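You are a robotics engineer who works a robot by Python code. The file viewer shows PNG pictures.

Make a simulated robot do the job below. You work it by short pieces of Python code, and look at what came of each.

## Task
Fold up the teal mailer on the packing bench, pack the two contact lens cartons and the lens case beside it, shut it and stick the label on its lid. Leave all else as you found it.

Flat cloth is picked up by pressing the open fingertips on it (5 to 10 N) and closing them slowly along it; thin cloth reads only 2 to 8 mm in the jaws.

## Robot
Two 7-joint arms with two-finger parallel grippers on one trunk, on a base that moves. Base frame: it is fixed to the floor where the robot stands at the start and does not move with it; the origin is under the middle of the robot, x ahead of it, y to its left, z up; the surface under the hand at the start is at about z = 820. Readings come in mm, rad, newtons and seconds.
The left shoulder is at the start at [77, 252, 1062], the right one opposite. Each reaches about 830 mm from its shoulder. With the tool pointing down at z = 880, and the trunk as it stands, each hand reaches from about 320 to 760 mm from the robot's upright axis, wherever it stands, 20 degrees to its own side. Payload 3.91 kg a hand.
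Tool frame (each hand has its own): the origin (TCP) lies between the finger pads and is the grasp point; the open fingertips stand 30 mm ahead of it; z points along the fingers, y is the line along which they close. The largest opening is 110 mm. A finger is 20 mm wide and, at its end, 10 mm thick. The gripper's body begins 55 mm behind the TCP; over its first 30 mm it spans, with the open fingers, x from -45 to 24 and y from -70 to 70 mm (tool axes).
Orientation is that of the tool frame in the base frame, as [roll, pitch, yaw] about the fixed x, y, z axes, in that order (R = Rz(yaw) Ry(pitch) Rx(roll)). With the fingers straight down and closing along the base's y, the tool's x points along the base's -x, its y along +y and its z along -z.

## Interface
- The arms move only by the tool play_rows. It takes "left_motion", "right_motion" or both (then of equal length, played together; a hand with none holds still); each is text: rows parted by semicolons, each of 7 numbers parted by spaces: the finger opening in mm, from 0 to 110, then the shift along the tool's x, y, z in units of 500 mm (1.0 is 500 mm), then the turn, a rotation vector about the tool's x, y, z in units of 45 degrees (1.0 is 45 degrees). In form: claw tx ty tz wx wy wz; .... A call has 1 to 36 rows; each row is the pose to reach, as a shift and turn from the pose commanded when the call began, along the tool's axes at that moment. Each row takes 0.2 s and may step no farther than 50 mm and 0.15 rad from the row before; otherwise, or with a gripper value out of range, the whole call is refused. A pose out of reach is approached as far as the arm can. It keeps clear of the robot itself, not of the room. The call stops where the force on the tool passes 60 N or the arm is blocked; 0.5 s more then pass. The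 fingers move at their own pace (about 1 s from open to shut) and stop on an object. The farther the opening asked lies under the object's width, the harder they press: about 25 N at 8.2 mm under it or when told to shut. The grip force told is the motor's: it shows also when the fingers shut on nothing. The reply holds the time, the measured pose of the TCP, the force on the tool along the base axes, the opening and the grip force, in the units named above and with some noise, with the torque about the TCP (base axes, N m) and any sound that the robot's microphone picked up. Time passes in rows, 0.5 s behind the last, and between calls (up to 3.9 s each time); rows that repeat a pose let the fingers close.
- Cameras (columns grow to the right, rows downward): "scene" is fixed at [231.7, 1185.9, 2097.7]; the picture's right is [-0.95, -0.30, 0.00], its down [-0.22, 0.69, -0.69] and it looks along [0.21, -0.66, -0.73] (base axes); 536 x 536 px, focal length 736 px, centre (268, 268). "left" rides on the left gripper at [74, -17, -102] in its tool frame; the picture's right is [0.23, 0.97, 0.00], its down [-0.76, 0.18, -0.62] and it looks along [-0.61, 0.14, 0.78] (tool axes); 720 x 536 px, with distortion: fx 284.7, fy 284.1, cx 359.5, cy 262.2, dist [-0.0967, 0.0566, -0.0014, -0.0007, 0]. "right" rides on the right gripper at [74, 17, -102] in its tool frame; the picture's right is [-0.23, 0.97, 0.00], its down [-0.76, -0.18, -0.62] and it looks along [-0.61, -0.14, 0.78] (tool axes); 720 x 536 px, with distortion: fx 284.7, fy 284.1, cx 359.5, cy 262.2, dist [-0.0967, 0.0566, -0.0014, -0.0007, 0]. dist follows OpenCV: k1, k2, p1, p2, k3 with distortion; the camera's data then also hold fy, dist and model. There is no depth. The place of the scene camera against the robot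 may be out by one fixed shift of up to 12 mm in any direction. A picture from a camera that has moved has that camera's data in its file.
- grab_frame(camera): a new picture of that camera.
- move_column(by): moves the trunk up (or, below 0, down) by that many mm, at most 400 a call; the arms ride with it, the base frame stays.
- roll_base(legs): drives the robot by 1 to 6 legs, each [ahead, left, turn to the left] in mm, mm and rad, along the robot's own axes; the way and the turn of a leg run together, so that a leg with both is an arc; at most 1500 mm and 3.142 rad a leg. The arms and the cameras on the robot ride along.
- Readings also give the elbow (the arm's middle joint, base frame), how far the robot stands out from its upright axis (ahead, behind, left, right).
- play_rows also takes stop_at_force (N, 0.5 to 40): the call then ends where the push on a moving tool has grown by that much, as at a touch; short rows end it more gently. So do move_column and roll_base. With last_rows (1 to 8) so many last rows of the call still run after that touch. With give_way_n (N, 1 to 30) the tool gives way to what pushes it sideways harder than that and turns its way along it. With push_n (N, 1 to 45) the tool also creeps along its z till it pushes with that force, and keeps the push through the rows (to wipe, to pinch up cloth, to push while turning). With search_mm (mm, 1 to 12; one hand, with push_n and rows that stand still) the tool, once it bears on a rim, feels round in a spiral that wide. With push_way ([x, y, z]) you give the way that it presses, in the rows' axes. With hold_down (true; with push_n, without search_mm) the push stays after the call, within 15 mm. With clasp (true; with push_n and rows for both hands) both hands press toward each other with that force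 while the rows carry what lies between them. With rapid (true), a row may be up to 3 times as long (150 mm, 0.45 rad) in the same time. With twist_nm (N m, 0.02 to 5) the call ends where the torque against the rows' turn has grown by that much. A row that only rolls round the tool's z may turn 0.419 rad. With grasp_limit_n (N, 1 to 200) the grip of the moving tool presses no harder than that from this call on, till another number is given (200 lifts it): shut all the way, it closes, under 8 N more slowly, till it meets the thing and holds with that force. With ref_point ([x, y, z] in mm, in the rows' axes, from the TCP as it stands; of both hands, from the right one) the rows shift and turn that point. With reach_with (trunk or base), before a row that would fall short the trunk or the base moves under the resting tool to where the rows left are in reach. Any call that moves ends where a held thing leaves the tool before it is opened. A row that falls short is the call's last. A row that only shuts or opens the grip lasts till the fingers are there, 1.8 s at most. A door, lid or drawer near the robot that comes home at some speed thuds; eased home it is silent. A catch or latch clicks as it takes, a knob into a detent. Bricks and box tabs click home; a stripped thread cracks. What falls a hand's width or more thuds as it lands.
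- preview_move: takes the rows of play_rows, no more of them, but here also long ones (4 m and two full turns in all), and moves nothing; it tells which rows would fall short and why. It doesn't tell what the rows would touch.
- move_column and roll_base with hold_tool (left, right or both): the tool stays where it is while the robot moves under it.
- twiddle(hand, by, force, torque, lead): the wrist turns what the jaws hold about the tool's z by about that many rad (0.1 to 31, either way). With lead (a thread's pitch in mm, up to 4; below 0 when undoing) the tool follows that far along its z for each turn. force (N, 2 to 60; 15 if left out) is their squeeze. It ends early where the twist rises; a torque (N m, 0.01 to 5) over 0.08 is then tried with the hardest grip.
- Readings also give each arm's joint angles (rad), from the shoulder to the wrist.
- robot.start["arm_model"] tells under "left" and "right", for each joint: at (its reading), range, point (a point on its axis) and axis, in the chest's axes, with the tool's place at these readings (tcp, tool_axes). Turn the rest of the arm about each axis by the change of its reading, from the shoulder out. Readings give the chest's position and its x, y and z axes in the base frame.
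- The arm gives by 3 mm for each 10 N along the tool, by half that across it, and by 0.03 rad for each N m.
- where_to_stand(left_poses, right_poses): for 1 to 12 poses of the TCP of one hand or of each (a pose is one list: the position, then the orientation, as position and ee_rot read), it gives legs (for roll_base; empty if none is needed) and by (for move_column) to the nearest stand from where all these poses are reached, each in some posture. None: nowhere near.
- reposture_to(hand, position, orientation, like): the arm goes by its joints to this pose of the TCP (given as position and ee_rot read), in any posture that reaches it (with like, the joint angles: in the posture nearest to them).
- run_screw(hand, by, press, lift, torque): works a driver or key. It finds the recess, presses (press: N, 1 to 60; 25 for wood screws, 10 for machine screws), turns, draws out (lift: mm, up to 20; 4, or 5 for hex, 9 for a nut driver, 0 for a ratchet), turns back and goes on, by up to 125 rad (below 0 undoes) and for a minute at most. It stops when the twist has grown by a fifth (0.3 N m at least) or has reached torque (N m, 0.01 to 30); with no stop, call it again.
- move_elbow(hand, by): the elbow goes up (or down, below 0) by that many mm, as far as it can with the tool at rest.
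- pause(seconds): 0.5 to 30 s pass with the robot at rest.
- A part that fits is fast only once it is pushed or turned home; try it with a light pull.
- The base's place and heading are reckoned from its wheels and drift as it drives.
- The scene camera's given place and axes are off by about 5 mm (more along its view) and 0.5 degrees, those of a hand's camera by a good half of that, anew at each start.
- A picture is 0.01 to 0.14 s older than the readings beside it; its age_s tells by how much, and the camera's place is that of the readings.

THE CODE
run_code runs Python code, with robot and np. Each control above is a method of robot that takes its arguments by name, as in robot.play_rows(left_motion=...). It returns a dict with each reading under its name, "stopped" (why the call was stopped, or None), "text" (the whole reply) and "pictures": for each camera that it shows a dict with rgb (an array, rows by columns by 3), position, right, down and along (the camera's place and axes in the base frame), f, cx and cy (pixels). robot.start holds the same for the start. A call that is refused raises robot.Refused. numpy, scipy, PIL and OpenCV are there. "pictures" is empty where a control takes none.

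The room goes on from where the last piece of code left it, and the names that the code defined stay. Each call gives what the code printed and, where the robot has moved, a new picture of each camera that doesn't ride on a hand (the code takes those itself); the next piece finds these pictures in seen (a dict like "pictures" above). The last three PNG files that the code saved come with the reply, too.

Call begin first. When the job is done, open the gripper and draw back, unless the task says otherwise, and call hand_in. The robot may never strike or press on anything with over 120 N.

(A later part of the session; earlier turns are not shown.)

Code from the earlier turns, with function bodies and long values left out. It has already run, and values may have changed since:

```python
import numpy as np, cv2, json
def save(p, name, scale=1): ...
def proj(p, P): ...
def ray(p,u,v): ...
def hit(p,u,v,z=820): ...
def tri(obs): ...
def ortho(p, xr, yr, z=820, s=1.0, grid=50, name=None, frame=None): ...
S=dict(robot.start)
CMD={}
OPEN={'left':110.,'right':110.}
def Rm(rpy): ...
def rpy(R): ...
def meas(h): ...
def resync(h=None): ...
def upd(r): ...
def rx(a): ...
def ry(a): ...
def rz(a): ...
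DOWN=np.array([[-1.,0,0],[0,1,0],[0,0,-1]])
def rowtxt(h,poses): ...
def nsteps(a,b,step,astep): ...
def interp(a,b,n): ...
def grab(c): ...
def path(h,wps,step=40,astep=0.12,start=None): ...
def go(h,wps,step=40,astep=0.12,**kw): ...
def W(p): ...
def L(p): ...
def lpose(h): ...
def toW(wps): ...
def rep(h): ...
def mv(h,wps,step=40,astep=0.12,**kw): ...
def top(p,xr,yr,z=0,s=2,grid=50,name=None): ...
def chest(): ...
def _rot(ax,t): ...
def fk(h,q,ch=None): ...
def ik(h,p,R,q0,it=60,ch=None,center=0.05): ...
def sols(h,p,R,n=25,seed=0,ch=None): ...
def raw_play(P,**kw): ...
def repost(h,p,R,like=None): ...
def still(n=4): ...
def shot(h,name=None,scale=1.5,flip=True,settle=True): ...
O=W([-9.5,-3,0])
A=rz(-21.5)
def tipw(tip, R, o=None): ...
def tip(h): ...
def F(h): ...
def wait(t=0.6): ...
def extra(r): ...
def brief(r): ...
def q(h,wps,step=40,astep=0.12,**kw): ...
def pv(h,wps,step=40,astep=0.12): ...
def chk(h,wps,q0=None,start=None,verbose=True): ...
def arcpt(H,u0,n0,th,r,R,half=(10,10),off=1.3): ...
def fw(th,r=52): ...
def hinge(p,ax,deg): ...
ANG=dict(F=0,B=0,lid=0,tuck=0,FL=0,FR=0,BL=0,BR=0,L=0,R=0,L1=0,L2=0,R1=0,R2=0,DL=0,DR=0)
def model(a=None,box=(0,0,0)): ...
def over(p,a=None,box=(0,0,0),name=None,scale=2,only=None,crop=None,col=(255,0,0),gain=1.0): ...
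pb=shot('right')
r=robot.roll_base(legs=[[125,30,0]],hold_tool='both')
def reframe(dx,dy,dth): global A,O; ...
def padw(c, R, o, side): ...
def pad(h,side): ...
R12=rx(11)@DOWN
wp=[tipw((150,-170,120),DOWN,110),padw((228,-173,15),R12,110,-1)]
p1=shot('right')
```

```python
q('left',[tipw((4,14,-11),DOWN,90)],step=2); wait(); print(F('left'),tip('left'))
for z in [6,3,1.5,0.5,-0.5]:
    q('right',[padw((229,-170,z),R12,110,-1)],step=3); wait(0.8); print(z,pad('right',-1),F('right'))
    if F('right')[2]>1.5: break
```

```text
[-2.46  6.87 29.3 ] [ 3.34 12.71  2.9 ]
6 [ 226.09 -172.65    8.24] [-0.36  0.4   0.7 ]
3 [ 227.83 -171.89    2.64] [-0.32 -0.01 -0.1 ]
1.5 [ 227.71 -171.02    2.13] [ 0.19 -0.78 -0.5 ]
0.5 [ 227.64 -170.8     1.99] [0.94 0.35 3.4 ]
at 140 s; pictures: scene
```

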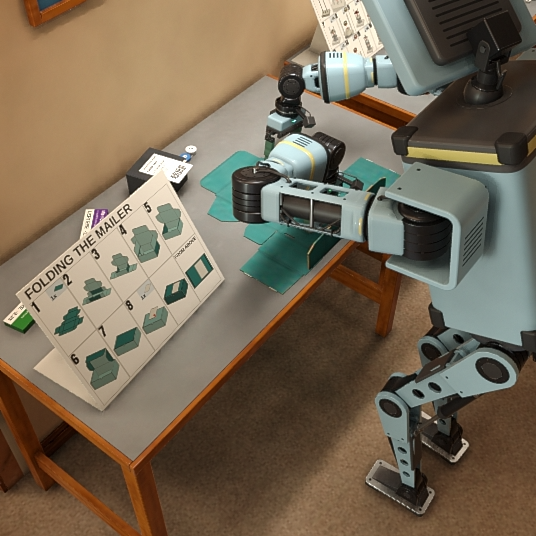

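```python
R4=rx(4)@DOWN
q('right',[padw((229,-170,4),R12,110,-1),padw((229,-169,3),R4,110,-1)],step=3,astep=0.04)
q('right',[padw((229,-168,0.2),R4,110,-1)],step=1.5); wait(); print(pad('right',-1),F('right'))
for y in [-165,-163,-161.5,-160,-158.5,-157]:
    q('right',[padw((229,y,0.2),R4,110,-1)],step=1); wait(0.8); print(y,pad('right',-1),F('right'),F('left'))
    if F('right')[1]<-4.5: break
p1=shot('right'); over(p1,name='a.png',crop=(200,200,620,450),scale=3);
```

```text
[ 227.11 -169.21    0.58] [-0.62 -0.34 -0.7 ]
-165 [ 227.35 -166.11    2.44] [0.08 0.35 0.3 ] [-1.65  6.43 26.7 ]
-163 [ 226.21 -164.14    0.35] [-0.78 -0.19  0.3 ] [-1.44  5.87 26.6 ]
-161.5 [ 227.54 -163.43    0.15] [-0.62 -0.34 -0.1 ] [-1.12  5.88 27.2 ]
-160 [ 226.74 -161.27    1.05] [0.09 0.03 0.1 ] [-2.47  6.34 26.2 ]
-158.5 [ 226.55 -159.32    1.55] [-0.49  0.46  0.  ] [-0.95  5.41 26.3 ]
-157 [ 226.91 -160.25    2.16] [-0.12 -2.82 -0.4 ] [-1.18  6.6  27.1 ]
at 152 s; pictures: scene, a.png
```

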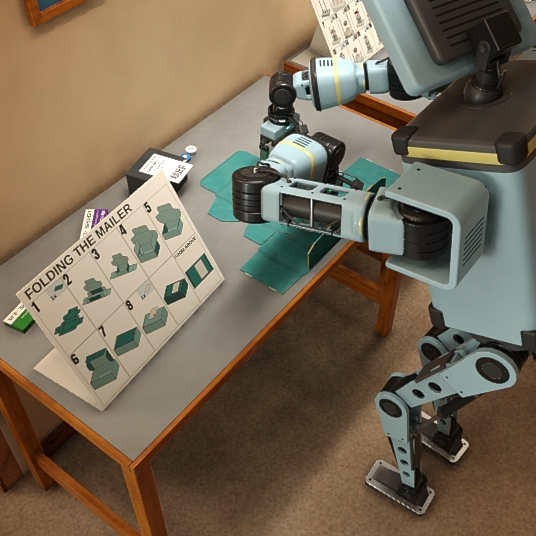

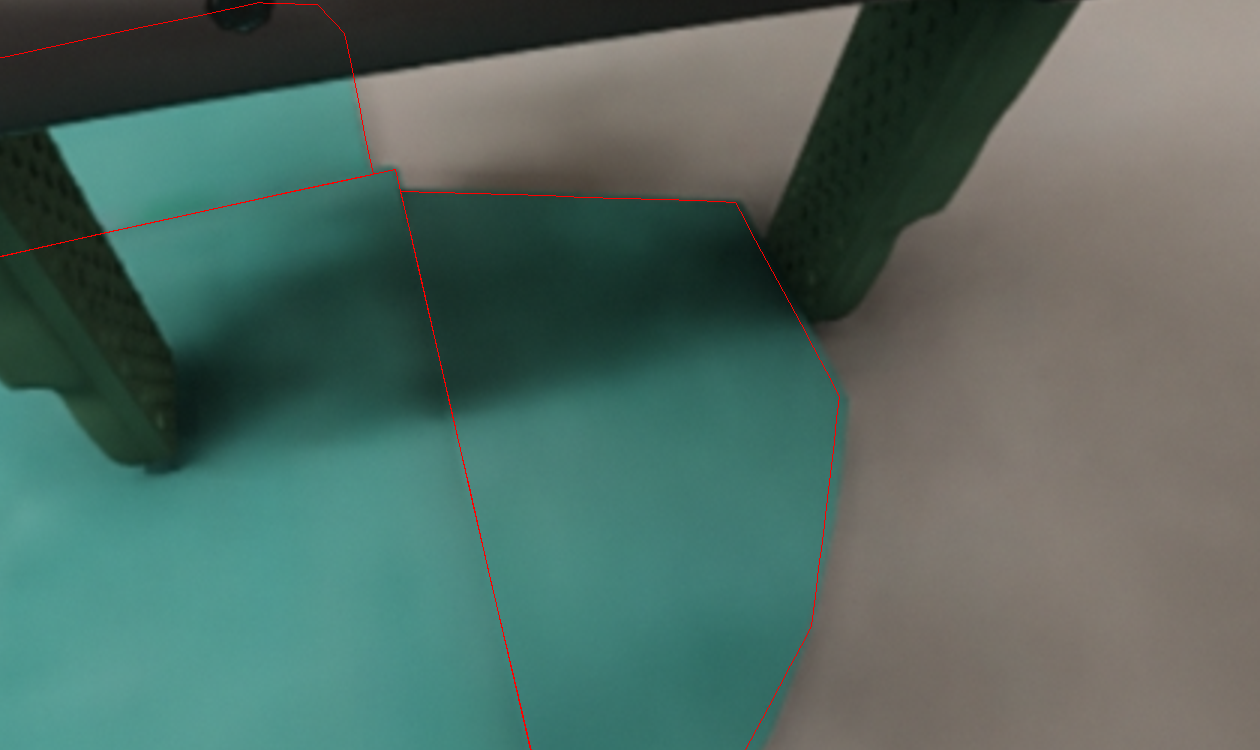

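```python
q('right',[padw((229,-163,0.5),R4,110,-1),padw((229,-163,-0.8),R4,110,-1)],step=1.5); wait(); print(pad('right',-1),F('right'))
q('right',[padw((229,-155,-0.8),R4,110,-1)],step=1.5); wait(); print(pad('right',-1),F('right'))
def dl(ph,tilt,extra=7.5): return padw((229,-97.5-65.5*np.cos(np.radians(ph))+extra,65.5*np.sin(np.radians(ph))),rx(tilt)@DOWN,110,-1)
q('right',[dl(3,5),dl(6,7),dl(10,11),dl(14,16)],step=2,astep=0.03); wait(); print(pad('right',-1),F('right'))
p1=shot('right'); over(p1,name='a.png',crop=(200,200,620,450),scale=3);
```

```text
[ 226.37 -163.4     0.72] [-1.08  0.03  1.2 ]
[ 226.02 -159.53    0.79] [ 0.31 -4.26  2.8 ]
[ 227.13 -157.36   17.11] [-0.38 -3.56 -0.9 ]
at 161 s; pictures: scene, a.png
```

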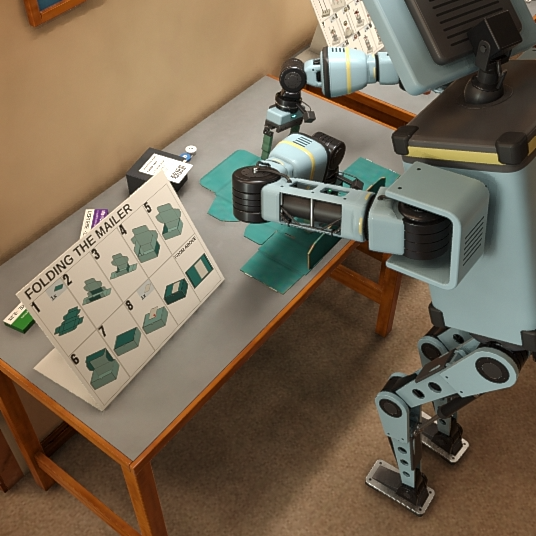

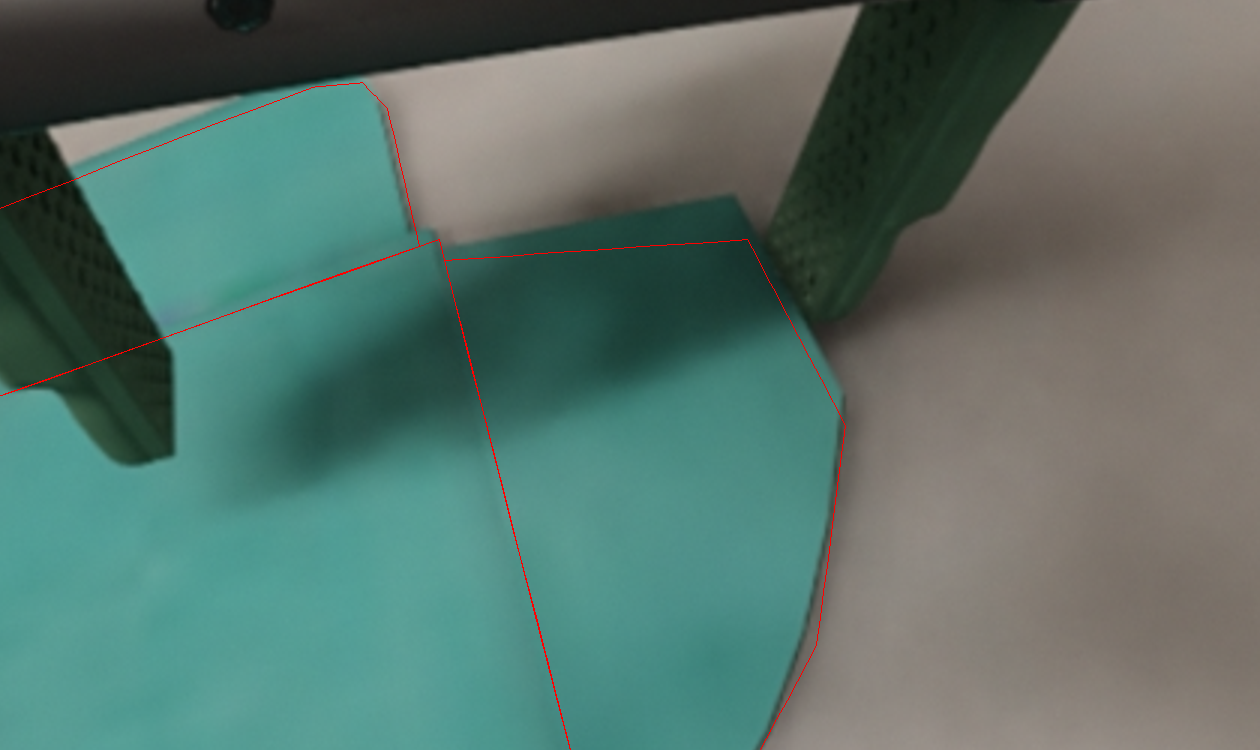

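```python
R60=rx(60)@DOWN
wp=[dl(17,25),dl(19,40),dl(20,60),padw((229,-128,24),R60,110,-1)]
chk('right',wp)
if pv('right',wp):
    q('right',wp[:3],step=2,astep=0.05); wait(); print(pad('right',-1),F('right'))
    q('right',wp[3:],step=3); wait(); print(pad('right',-1),F('right'))
p1=shot('right'); over(p1,name='a.png',crop=(100,200,620,536),scale=2.5);
```

```text
rows 8 maxerr 0.0 margin,joint,row (np.float64(0.67), 6, 6) q [ 1.37  0.33 -0.83  0.8   1.87 -1.32  0.1 ] elbow [ -72.05 -351.    213.78]
preview: every row is in reach
[ 227.09 -151.93   24.16] [-0.46 -1.35 -1.2 ]
[ 226.66 -130.24   23.66] [-0.8  -1.58 -1.5 ]
at 170 s; pictures: scene, a.png
```

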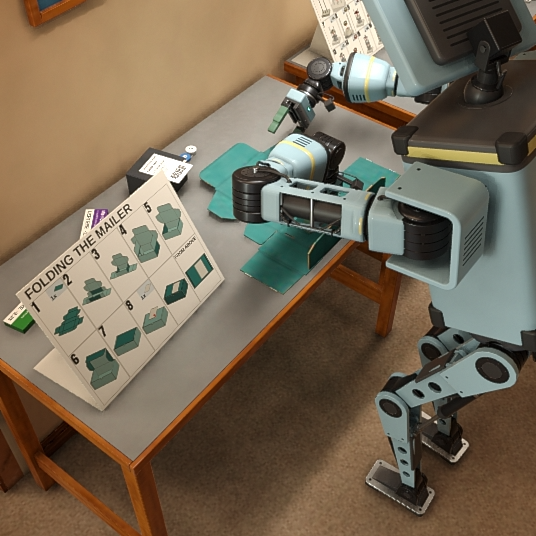

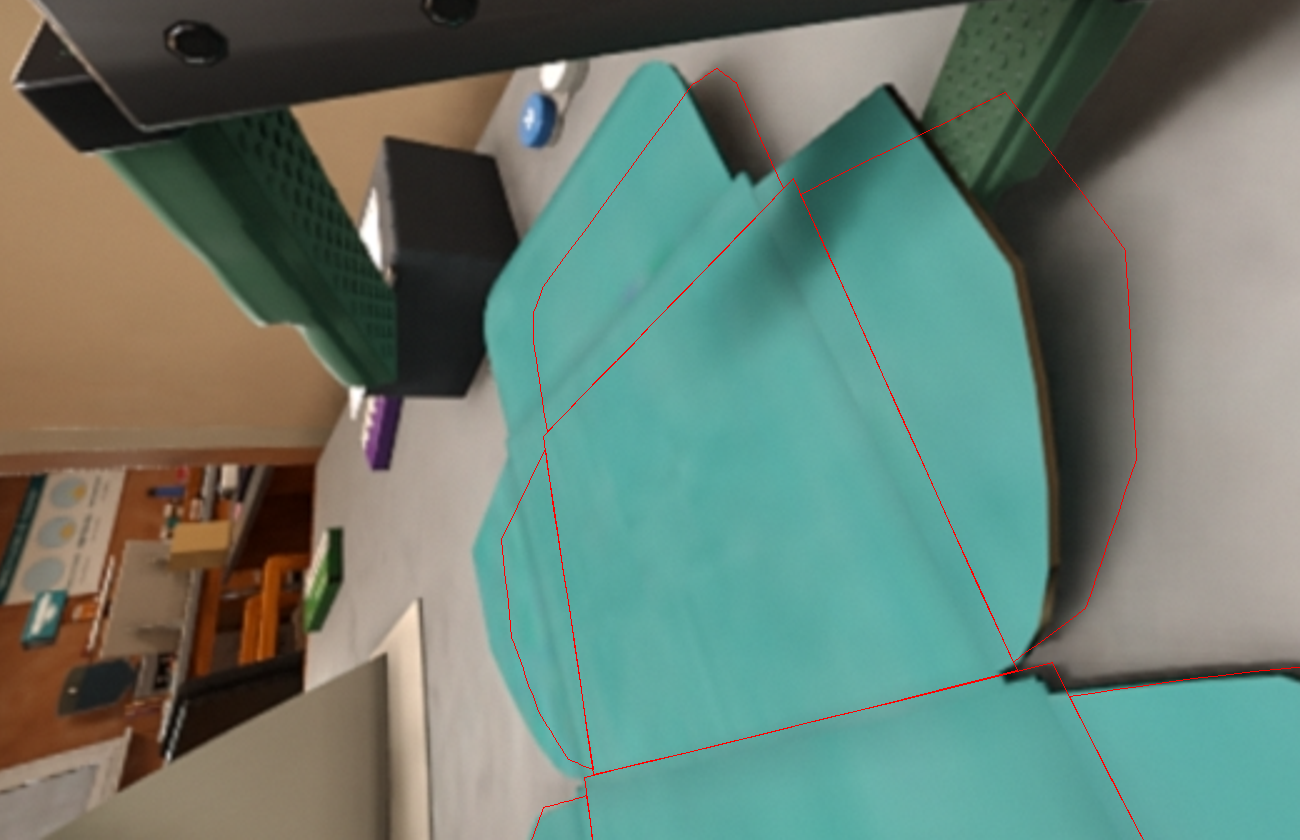

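```python
def bw(psi,y=-92,tilt=85,o=40,roll=None,r=158):
    t=np.radians(psi); roll=min(psi+7,80) if roll is None else roll
    return padw((68.5+r*np.cos(t),y,r*np.sin(t)),ry(-roll)@rx(tilt)@DOWN,o,-1)
wp=[bw(12,-122,70,110,8),bw(17,-105,80,110,18),bw(22,-92,85,110),bw(30,o=75),bw(38),bw(46),bw(54),bw(62)]
chk('right',wp+[bw(t) for t in range(70,131,10)])
if pv('right',wp):
    q('right',wp[:3],step=5,astep=0.06); wait(); print(pad('right',-1),F('right'))
    q('right',wp[3:],step=7,astep=0.06); wait(); print(pad('right',-1),F('right'),F('left'))
p1=shot('right'); over(p1,dict(B=54,lid=15),name='a.png',crop=(0,150,720,536),scale=2,gain=1.4);
```

```text
rows 18 maxerr 0.0 margin,joint,row (np.float64(0.43), 4, 17) q [ 0.25  0.44 -0.15  2.09  1.86 -1.16 -1.07] elbow [-359.74 -400.66   65.2 ]
preview: every row is in reach
[214.14 -93.73  60.7 ] [-1.21 -0.77 -1.3 ]
[139.86 -92.39 140.36] [ 1.35 -1.63 -0.2 ] [-1.09  5.78 27.2 ]
at 179 s; pictures: scene, a.png
```

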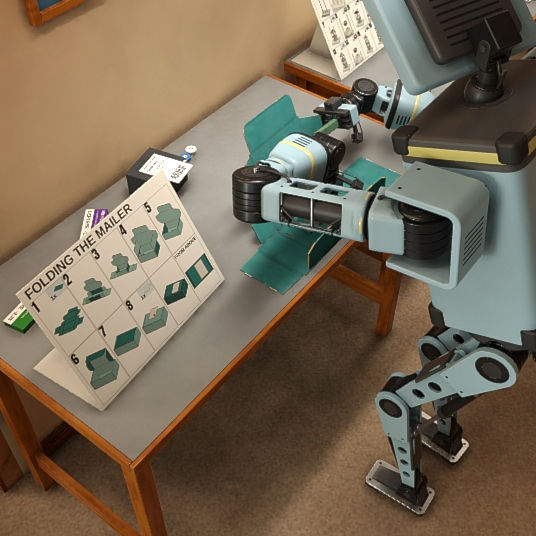

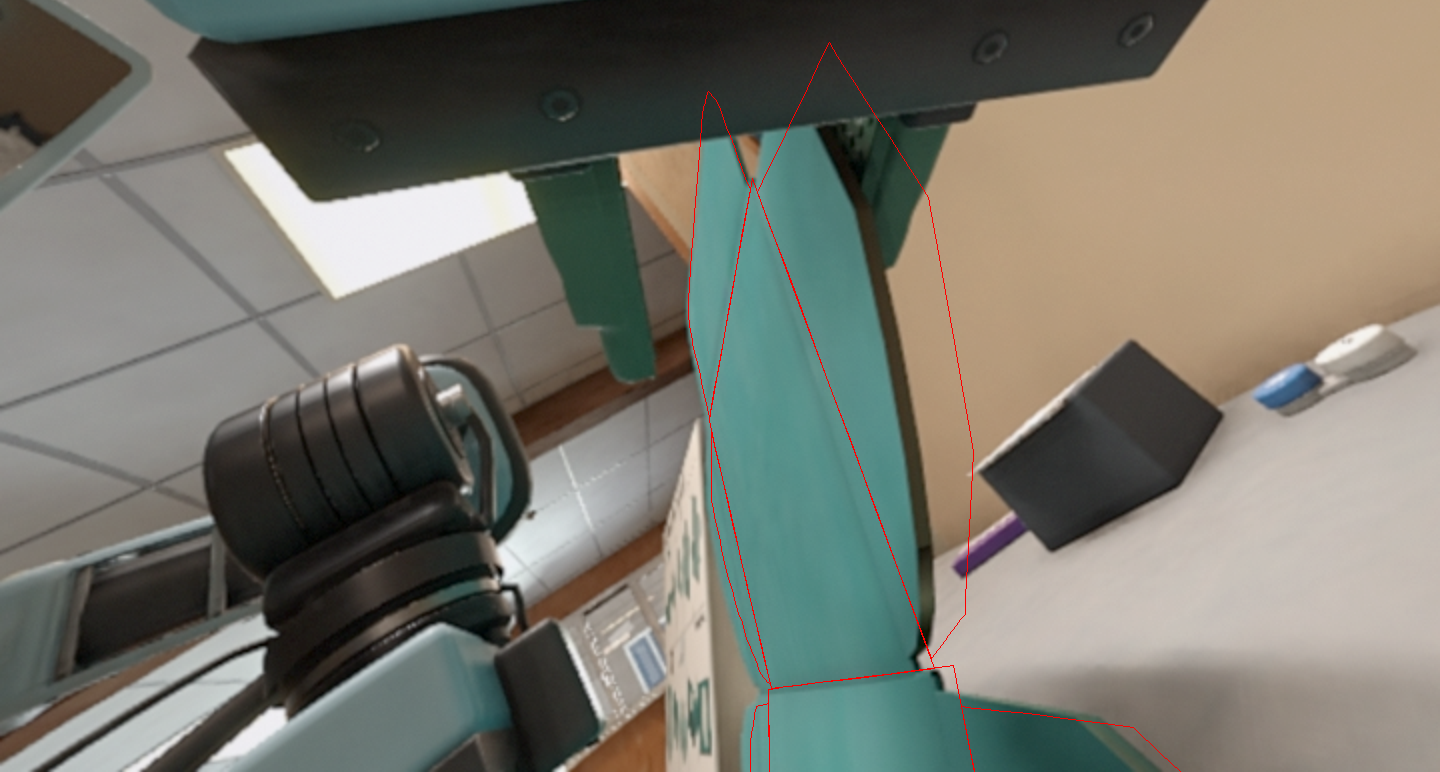

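```python
q('right',[bw(t) for t in (54,46,38,30,22)],step=8,astep=0.08); wait(); print(pad('right',-1),F('right'))
RL=rx(-15)@rz(-90)@DOWN
wp=[tipw((0,14,30),DOWN,90),tipw((0,120,110),rz(-30)@DOWN,90),tipw((0,215,100),RL,90),tipw((0,215,15),RL,90)]
chk('left',wp)
if pv('left',wp):
    mv('left',wp[:1],step=8); mv('left',wp[1:]); mv('left',[tipw((0,215,-3),RL,90)],step=4)
shot('left','l.png',1.3); p1=shot('right'); over(p1,dict(B=22,lid=-2),name='a.png',crop=(0,150,720,536),scale=1.6,gain=1.4);
```

```text
[213.51 -92.54  60.71] [-0.52 -0.62 -1.  ]
rows 18 maxerr 0.0 margin,joint,row (np.float64(0.33), 4, 11) q [ 1.51  1.06 -1.52  2.07  1.37 -1.17 -0.57] elbow [-176.4   516.81  292.89]
preview: every row is in reach
t=184 ok
  left p [-0.5 12.7 62.8] err [-0.5 -1.3  2.8] 0.1deg F [ 0.2 -0.2 -0.6] open 89.6 grip 0.0
t=189 ok
  left p [  1.1 221.7  43.5] err [ 1.1 -1.1 -0.5] 0.2deg F [-0.7  0.9  0.6] open 89.6 grip 0.1
t=190 ok
  left p [  0.8 221.7  33.6] err [ 0.8 -1.   7.6] 0.1deg F [-1.8  3.1 17.2] open 89.7 grip 0.1
at 191 s; pictures: scene, l.png, a.png
```

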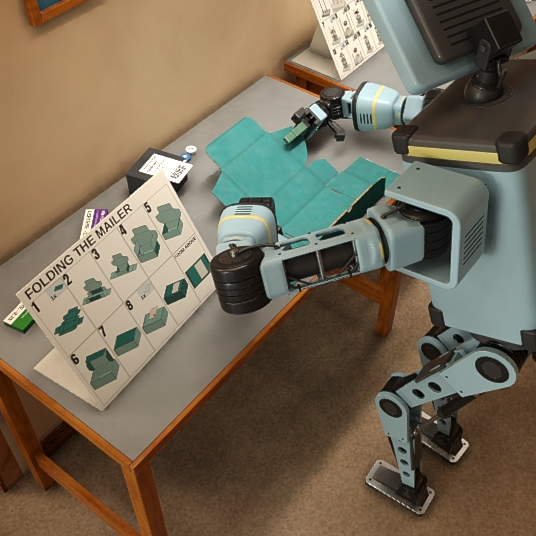

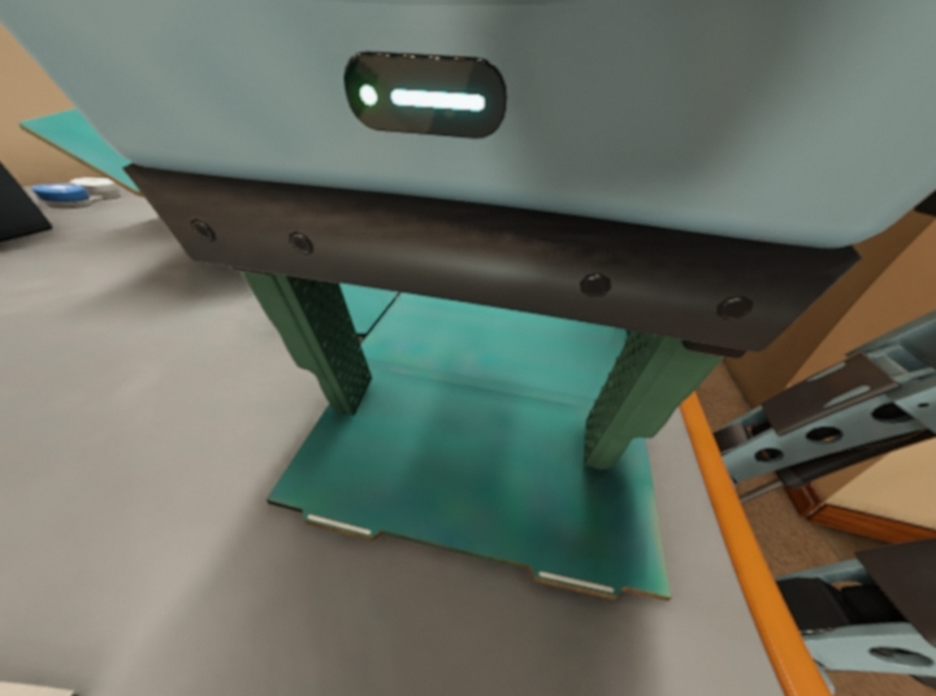

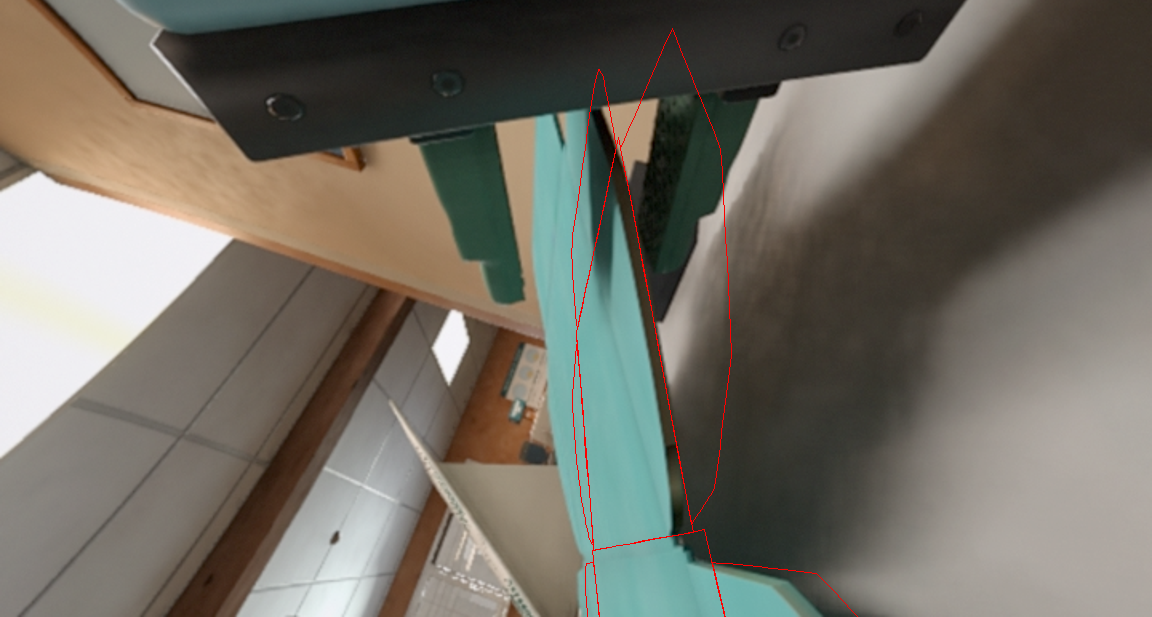

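```python
q('right',[bw(t) for t in range(28,98,6)],step=9,astep=0.08); wait(); print(pad('right',-1),F('right'),F('left'),L(S['right_elbow']))
p1=shot('right'); over(p1,dict(B=86,lid=15),name='a.png',crop=(0,150,720,536),scale=1.6,gain=1.4); shot('left','l.png',1);
```

```text
[ 55.06 -93.24 157.89] [ 0.89 -1.8   1.3 ] [-0.78  2.38 16.3 ] [-249.52 -462.67  124.9 ]
at 198 s; pictures: scene, a.png, l.png
```

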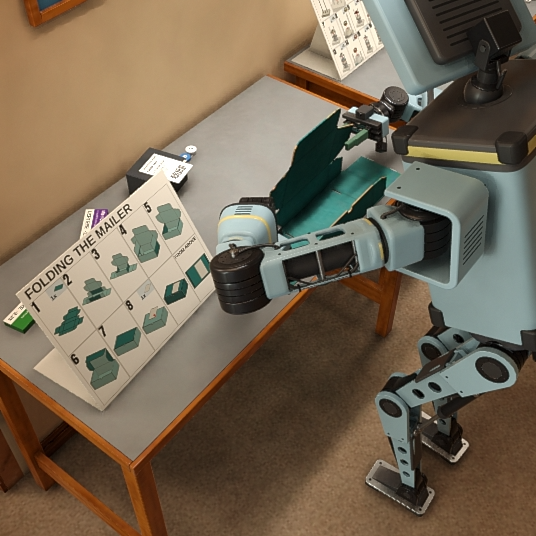

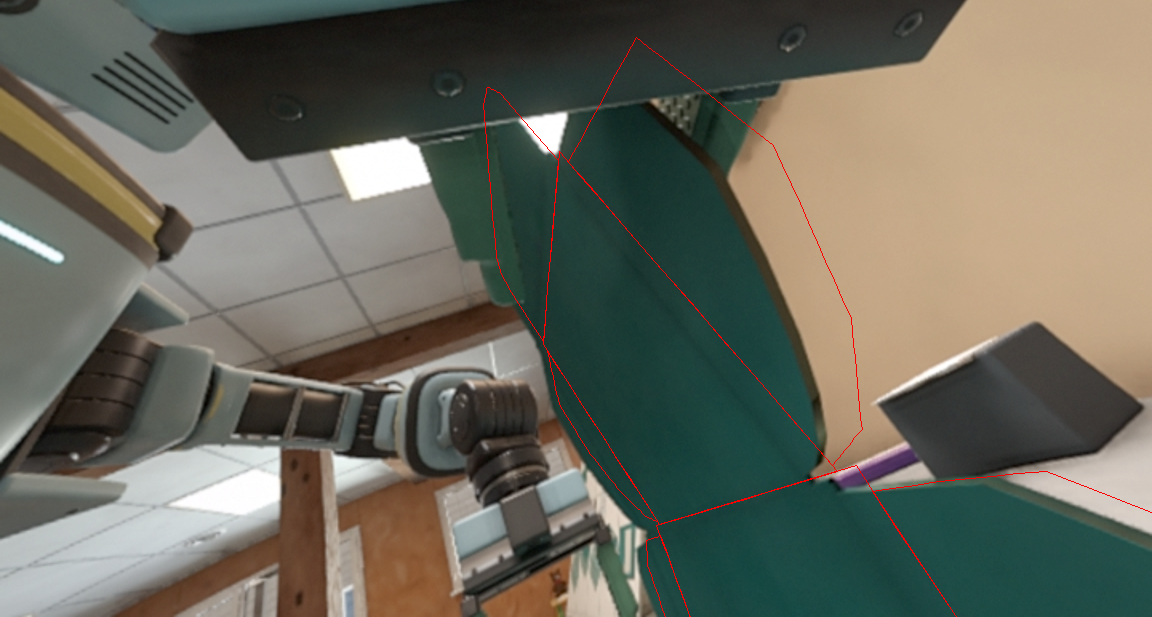

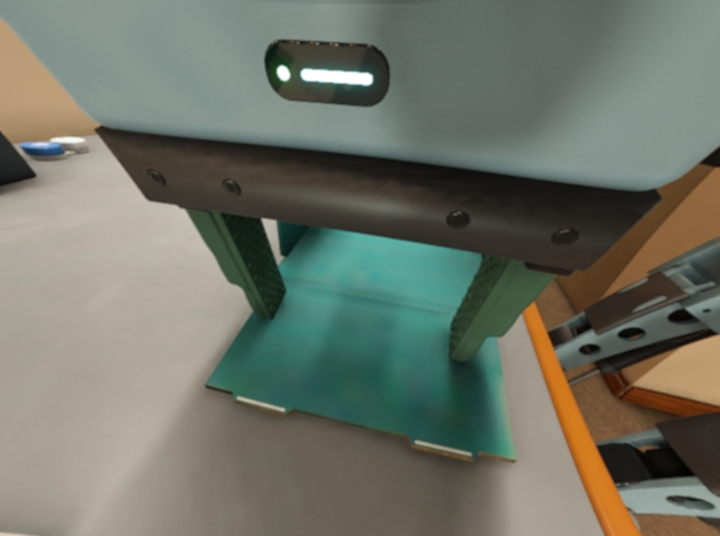

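```python
q('right',[bw(t) for t in (100,106,112,118,122)],step=9,astep=0.08); wait(2); print(pad('right',-1),F('right'),F('left'),L(S['right_elbow']))
p1=shot('right'); over(p1,dict(B=118,lid=14),name='a.png',crop=(0,150,720,536),scale=1.4,gain=1.4)
q('right',[bw(t) for t in (115,108,101,94,88,83)],step=9,astep=0.08); wait(2)
p1=shot('right'); over(p1,dict(B=90,lid=0),name='b.png',crop=(0,150,720,536),scale=1.6,gain=1.4);
```

```text
[-17.57 -93.96 133.15] [ 1.13 -1.61 -0.2 ] [-1.18  2.87 16.  ] [-312.61 -478.94  121.8 ]
at 209 s; pictures: scene, a.png, b.png
```

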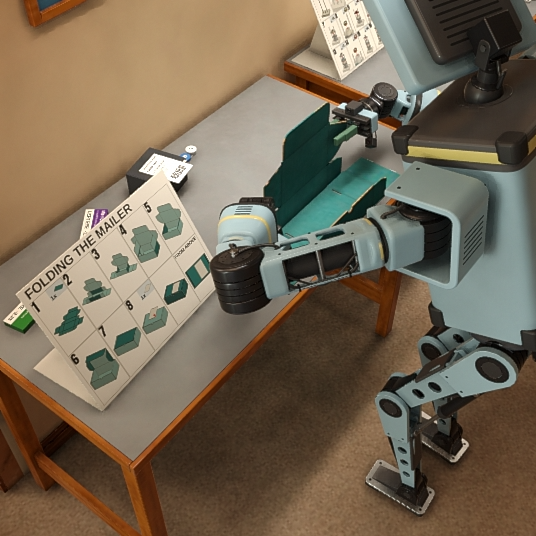

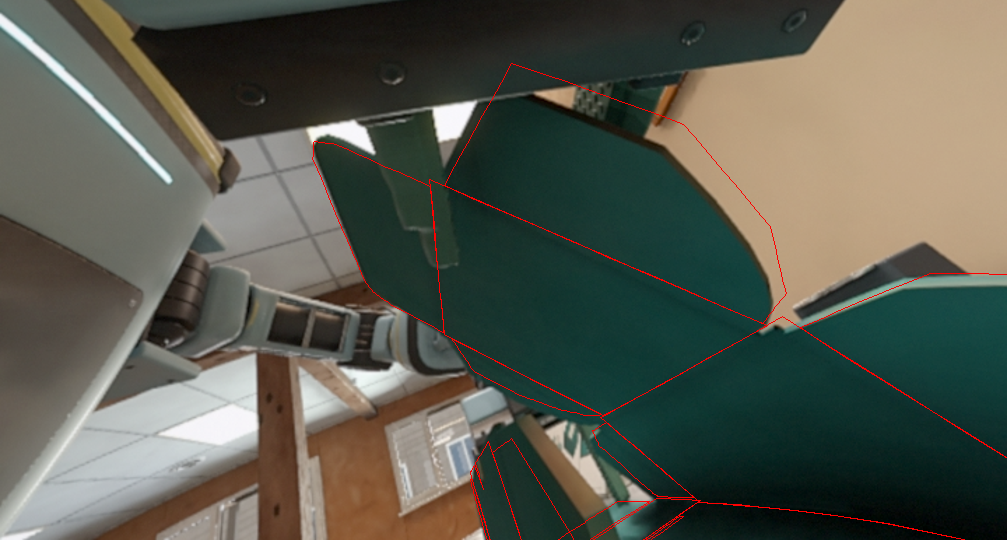

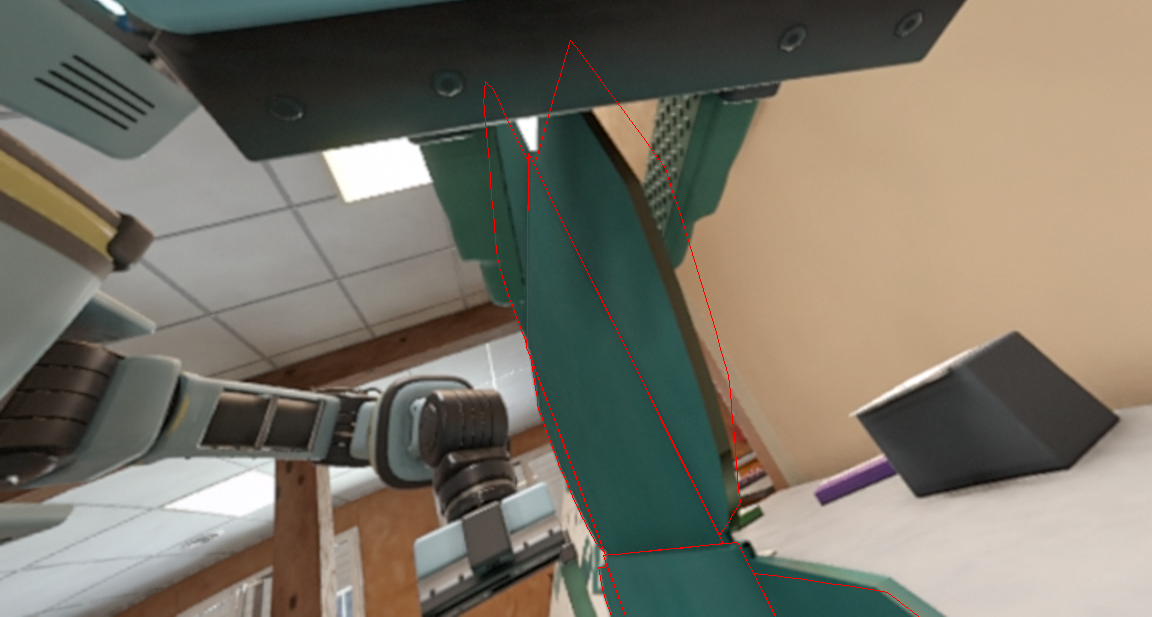

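```python
ANG.update(F=92,B=90,DR=12)
def boxpts(x,y,z,d=7):
    ax=[np.linspace(a,b,max(2,int((b-a)/d)+1)) for a,b in(x,y,z)]
    P=np.stack(np.meshgrid(*ax,indexing='ij'),-1).reshape(-1,3)
    m=np.zeros(len(P),bool)
    for i,(a,b) in enumerate((x,y,z)): m|=(P[:,i]==a)|(P[:,i]==b)
    return P[m]
_rs=np.random.default_rng(0).normal(size=(500,3)); _rs/=np.linalg.norm(_rs,axis=1)[:,None]
def handpts(h,o):
    cy=-17 if h=='left' else 17
    f=[]
    for s in(1,-1):
        f+= [boxpts((-10,10),(o/2,o/2+10),(8,30),5)*[1,s,1],boxpts((-10,10),(o/2,o/2+16),(-55,8),5)*[1,s,1]]
    cyl=np.array([[42*np.cos(a),42*np.sin(a),z] for a in np.arange(0,6.28,0.2) for z in range(-160,-109,8)])
    return dict(finger=np.vstack(f),body=np.vstack([boxpts((-24,24),(-70,70),(-112,-55)),boxpts((-45,-24),(-24,24),(-110,-58))]),wrist=np.vstack([cyl,_rs*60+[0,0,-190]]),cam=np.vstack([boxpts((56,96),(cy-22,cy+22),(-130,-92)),boxpts((35,70),(cy/2-12,cy/2+12),(-145,-120))]))
def polydist(Q,P):
    n=np.cross(P[1]-P[0],P[-1]-P[0]); 
    if np.linalg.norm(n)<1e-6: n=np.cross(P[1]-P[0],P[2]-P[0])
    n/=np.linalg.norm(n); e1=(P[1]-P[0])/np.linalg.norm(P[1]-P[0]); e2=np.cross(n,e1)
    q2=(Q-P[0])@np.stack([e1,e2],1); p2=(P-P[0])@np.stack([e1,e2],1); hgt=np.abs((Q-P[0])@n)
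    from matplotlib.path import Path
    return q2,p2,hgt
def polydist(Q,P):
    c=P.mean(0); U=np.linalg.svd(P-c)[2]; q3=(Q-c)@U.T; p2=((P-c)@U.T)[:,:2]; q2=q3[:,:2]
    ins=np.zeros(len(Q),bool); dm=np.full(len(Q),1e9)
    for i in range(len(p2)):
        a,b=p2[i],p2[(i+1)%len(p2)]; ab=b-a
        t=np.clip((q2-a)@ab/(ab@ab+1e-9),0,1); dm=np.minimum(dm,np.linalg.norm(q2-a-t[:,None]*ab,axis=1))
        ins^=((a[1]>q2[:,1])!=(b[1]>q2[:,1]))&(q2[:,0]<(b[0]-a[0])*(q2[:,1]-a[1])/(b[1]-a[1]+1e-12)+a[0])
    return np.sqrt(q3[:,2]**2+np.where(ins,0,dm)**2).min()
CARD=np.array([L([796,513,822.]),L([687,95,822.]),L([825,56,1084.]),L([940,472,1084.])]); print(CARD)
def clear(h,wps,angs=None,lim=8,skip=(),dense=True,start=None,box=(0,0,0)):
    # wps in local frame; angs: list (per waypoint) or dict
    res={}
    cur=start or (L(CMD[h][0]),A.T@CMD[h][1],OPEN[h])
    for i,w in enumerate(wps):
        w=(np.array(w[0],float),w[1],cur[2] if len(w)<3 or w[2] is None else w[2])
        a=angs[i] if isinstance(angs,list) else angs
        M={k:v for k,v in model(a,box).items() if not k.startswith('slot')}; M['card']=CARD
        seq=interp(cur,w,nsteps(cur,w,15,0.15)) if dense and not isinstance(angs,list) else [w]
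        for p,R,o in seq:
            for part,Q in handpts(h,o).items():
                Qw=Q@R.T+p
                on=Qw[:,0]>-100
                if on.any():
                    d=Qw[on,2].min()
                    if d<lim and d<res.get((part,'table'),(99,))[0]: res[(part,'table')]=(round(d,1),i)
                for n,P in M.items():
                    if part=='finger' and n in skip: continue
                    lo=np.maximum(P.min(0)-Qw.max(0),Qw.min(0)-P.max(0)).max()
                    l2=lim if n!='card' else 25
                    if lo>l2: continue
                    d=polydist(Qw,P)
                    if d<l2 and d<res.get((part,n),(99,))[0]: res[(part,n)]=(round(d,1),i)
        cur=w
    print('clear:',{'%s-%s'%k:(float(v[0]),v[1]) for k,v in res.items()})
    return res
# side-approach orientation: s=-1 right hand, +1 left hand; camera up
def Rside(s,down=20,yaw=0): return rz(yaw)@rx(-s*(90-down))@rz(-90*s)@DOWN
print(Rside(-1))
def ear(s,e,th,R,r=48,z=34):  # e=+1 back, -1 front
    t=np.radians(th); u=np.cos(t)*np.array([0,s,0])+np.sin(t)*np.array([-e,0,0]); n=-np.sin(t)*np.array([0,s,0])+np.cos(t)*np.array([-e,0,0])
    sup=(abs(n@R[:,0])+abs(n@R[:,1]))*10
    return tipw(np.array([e*68.5,s*106,z])+r*u-(sup+1.3)*n,R,0)
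Re=Rside(-1,20)
ths=list(range(-15,116,10))
appr=[bw(83,y=-200),tipw((95,-215,110),Rside(-1,10),0),tipw((95,-200,36),Re,0),ear(-1,1,-15,Re)]
clear('right',appr); clear('right',[ear(-1,1,t,Re) for t in ths],[dict(BR=max(t,0)) for t in ths],skip=['BR'])
chk('right',appr+[ear(-1,1,t,Re) for t in ths]); pv('right',appr+[ear(-1,1,t,Re) for t in ths])
```

```text
[[ 43.15 721.62   2.  ]
 [ 87.06 291.88   2.  ]
 [229.99 303.55 264.  ]
 [192.4  733.52 264.  ]]
[[-0.   -1.    0.  ]
 [-0.34  0.    0.94]
 [-0.94  0.   -0.34]]
clear: {'finger-DR': (5.1, 0), 'cam-table': (-14.5, 3), 'finger-BR': (7.9, 3)}
clear: {'cam-table': (-14.5, 0), 'cam-R2': (0.5, 13)}
rows 25 maxerr 0.0 margin,joint,row (np.float64(0.5), 6, 5) q [ 0.61  0.55 -0.46  1.74  1.73 -1.18 -1.27] elbow [-260.28 -425.73   94.37]
preview: every row is in reach
at 209 s; pictures: scene
```

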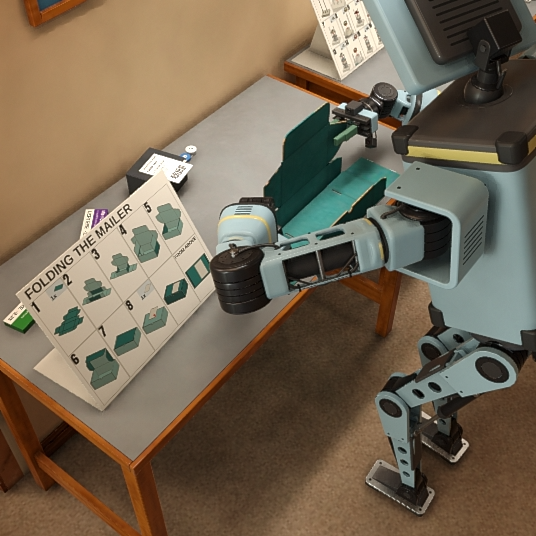

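```python
def Rside(s,down=20,yaw=0): return rz(yaw)@rx(-s*(90-down))@rz(90*s)@DOWN
Re=Rside(-1,20); print(Re)
appr=[bw(83,y=-215),tipw((95,-225,150),rx(78)@DOWN,0),tipw((95,-215,110),Rside(-1,15),0),tipw((97,-200,36),Re,0),ear(-1,1,-15,Re)]
clear('right',appr); clear('right',[ear(-1,1,t,Re) for t in ths],[dict(BR=max(t,0)) for t in ths],skip=['BR'])
chk('right',appr+[ear(-1,1,t,Re) for t in ths]); pv('right',appr+[ear(-1,1,t,Re) for t in ths])
```

```text
[[-0.    1.    0.  ]
 [ 0.34  0.    0.94]
 [ 0.94  0.   -0.34]]
clear: {'finger-DR': (5.2, 0), 'finger-BR': (7.9, 4)}
clear: {}
rows 45 maxerr 0.0 margin,joint,row (np.float64(0.53), 6, 14) q [ 0.63  0.58 -0.5   1.74  1.76 -1.14  1.87] elbow [-256.56 -434.51  101.04]
preview: every row is in reach
at 209 s; pictures: scene
```

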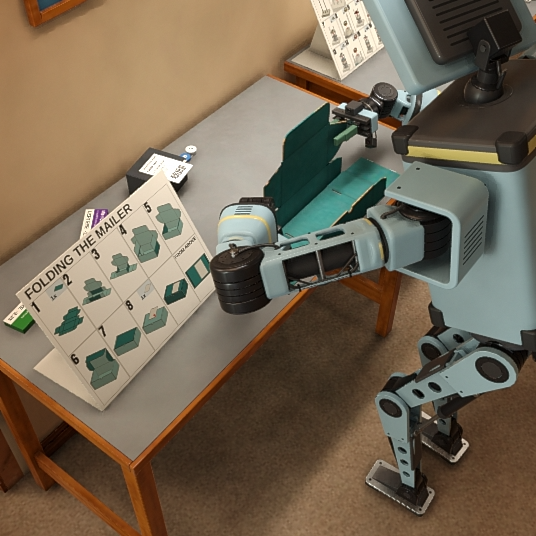

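```python
Re=Rside(-1,25)
appr=[bw(83,y=-215),tipw((95,-225,150),rx(78)@DOWN,0),tipw((95,-215,110),Rside(-1,20),0),tipw((97,-200,36),Re,0),ear(-1,1,-15,Re)]
clear('right',[ear(-1,1,t,Re) for t in ths],[dict(BR=max(t,0)) for t in ths],skip=['BR'])
mv('right',appr[:1],step=15); mv('right',appr[1:3]); print(L(S['right_elbow']))
p1=shot('right'); over(p1,name='a.png',crop=(0,150,720,536),scale=1.6,gain=1.4)
mv('right',appr[3:],step=15);  print(L(S['right_elbow']))
p1=shot('right'); over(p1,name='b.png',crop=(0,150,720,536),scale=1.6,gain=1.4);
```

```text
clear: {'cam-DR': (3.4, 13)}
t=212 ok
  right p [  61.7 -243.   161.1] err [-3.8  0.2  0.4] 0.2deg F [ 1.   0.3 -1. ] open 40.6 grip 0.0
t=217 ok
  right p [  92.8 -244.8  120.8] err [-2.2 -1.6  0.5] 0.2deg F [ 0.3  0.6 -0.3] open 0.0 grip 17.7
[-192.7  -527.18  241.  ]
t=220 ok
  right p [  91.7 -175.1   45.5] err [-0.8  1.3 -1.2] 0.3deg F [-0.6  0.1  0. ] open 0.0 grip 17.4
[-167.11 -490.75  212.2 ]
at 220 s; pictures: scene, a.png, b.png
```

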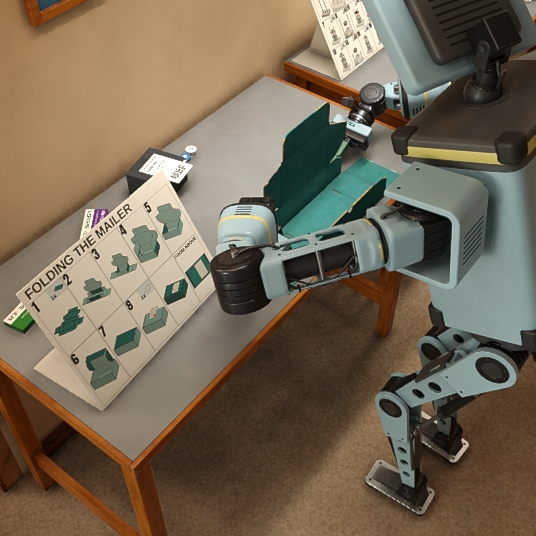

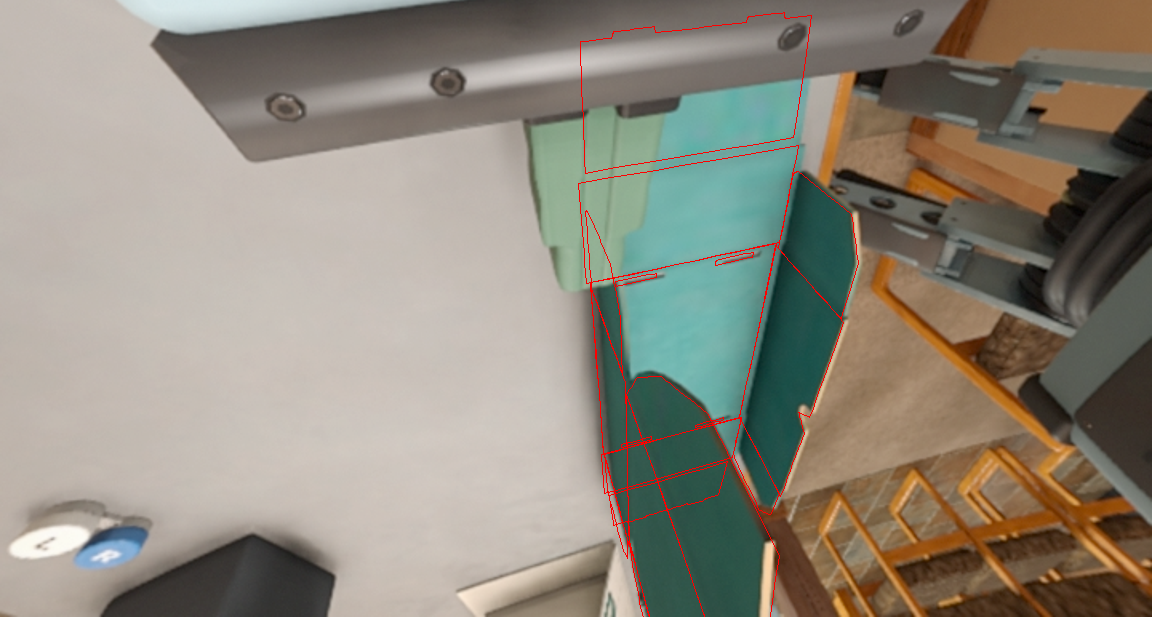

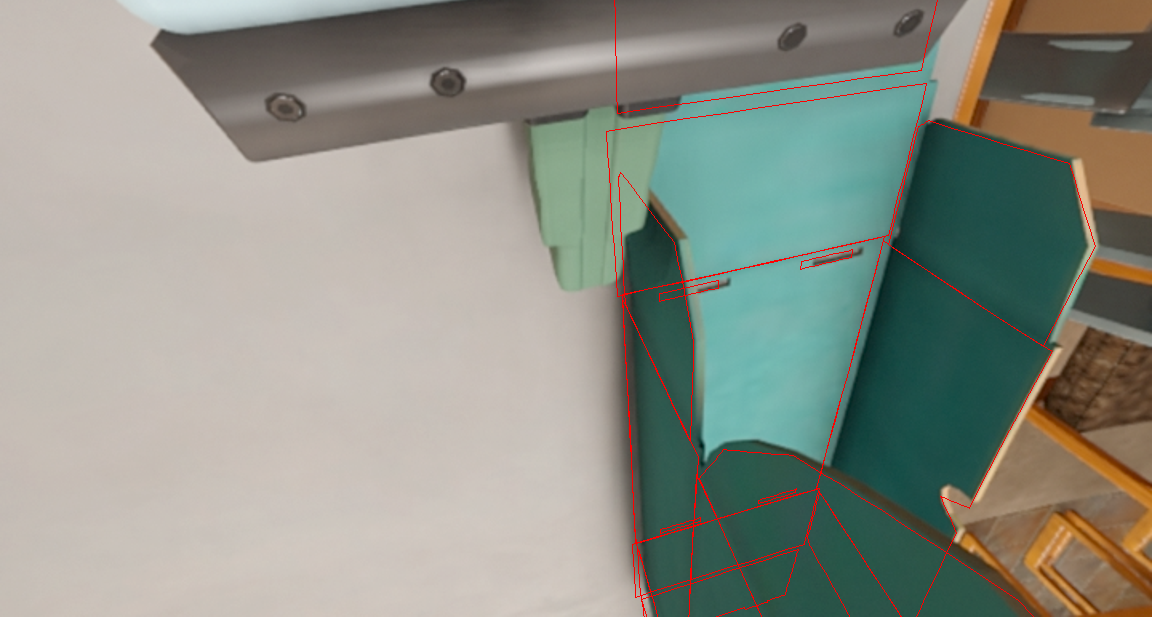

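```python
reframe(-2.6,0,-0.7)
Re=Rside(-1,19)
q('right',[ear(-1,1,t,Re) for t in range(-15,116,10)],step=9,astep=0.06); wait(2); print(tip('right'),F('right'))
p1=shot('right'); over(p1,dict(BR=115),name='a.png',crop=(150,150,720,536),scale=1.6,gain=1.4)
q('right',[ear(-1,1,t,Re) for t in range(105,54,-10)],step=9); wait(1)
p1=shot('right'); over(p1,dict(BR=87),name='b.png',crop=(150,150,720,536),scale=2,gain=1.4);
```

```text
[ 19.88 -95.02  33.49] [ 0.69 -1.77  0.3 ]
at 231 s; pictures: scene, a.png, b.png
```

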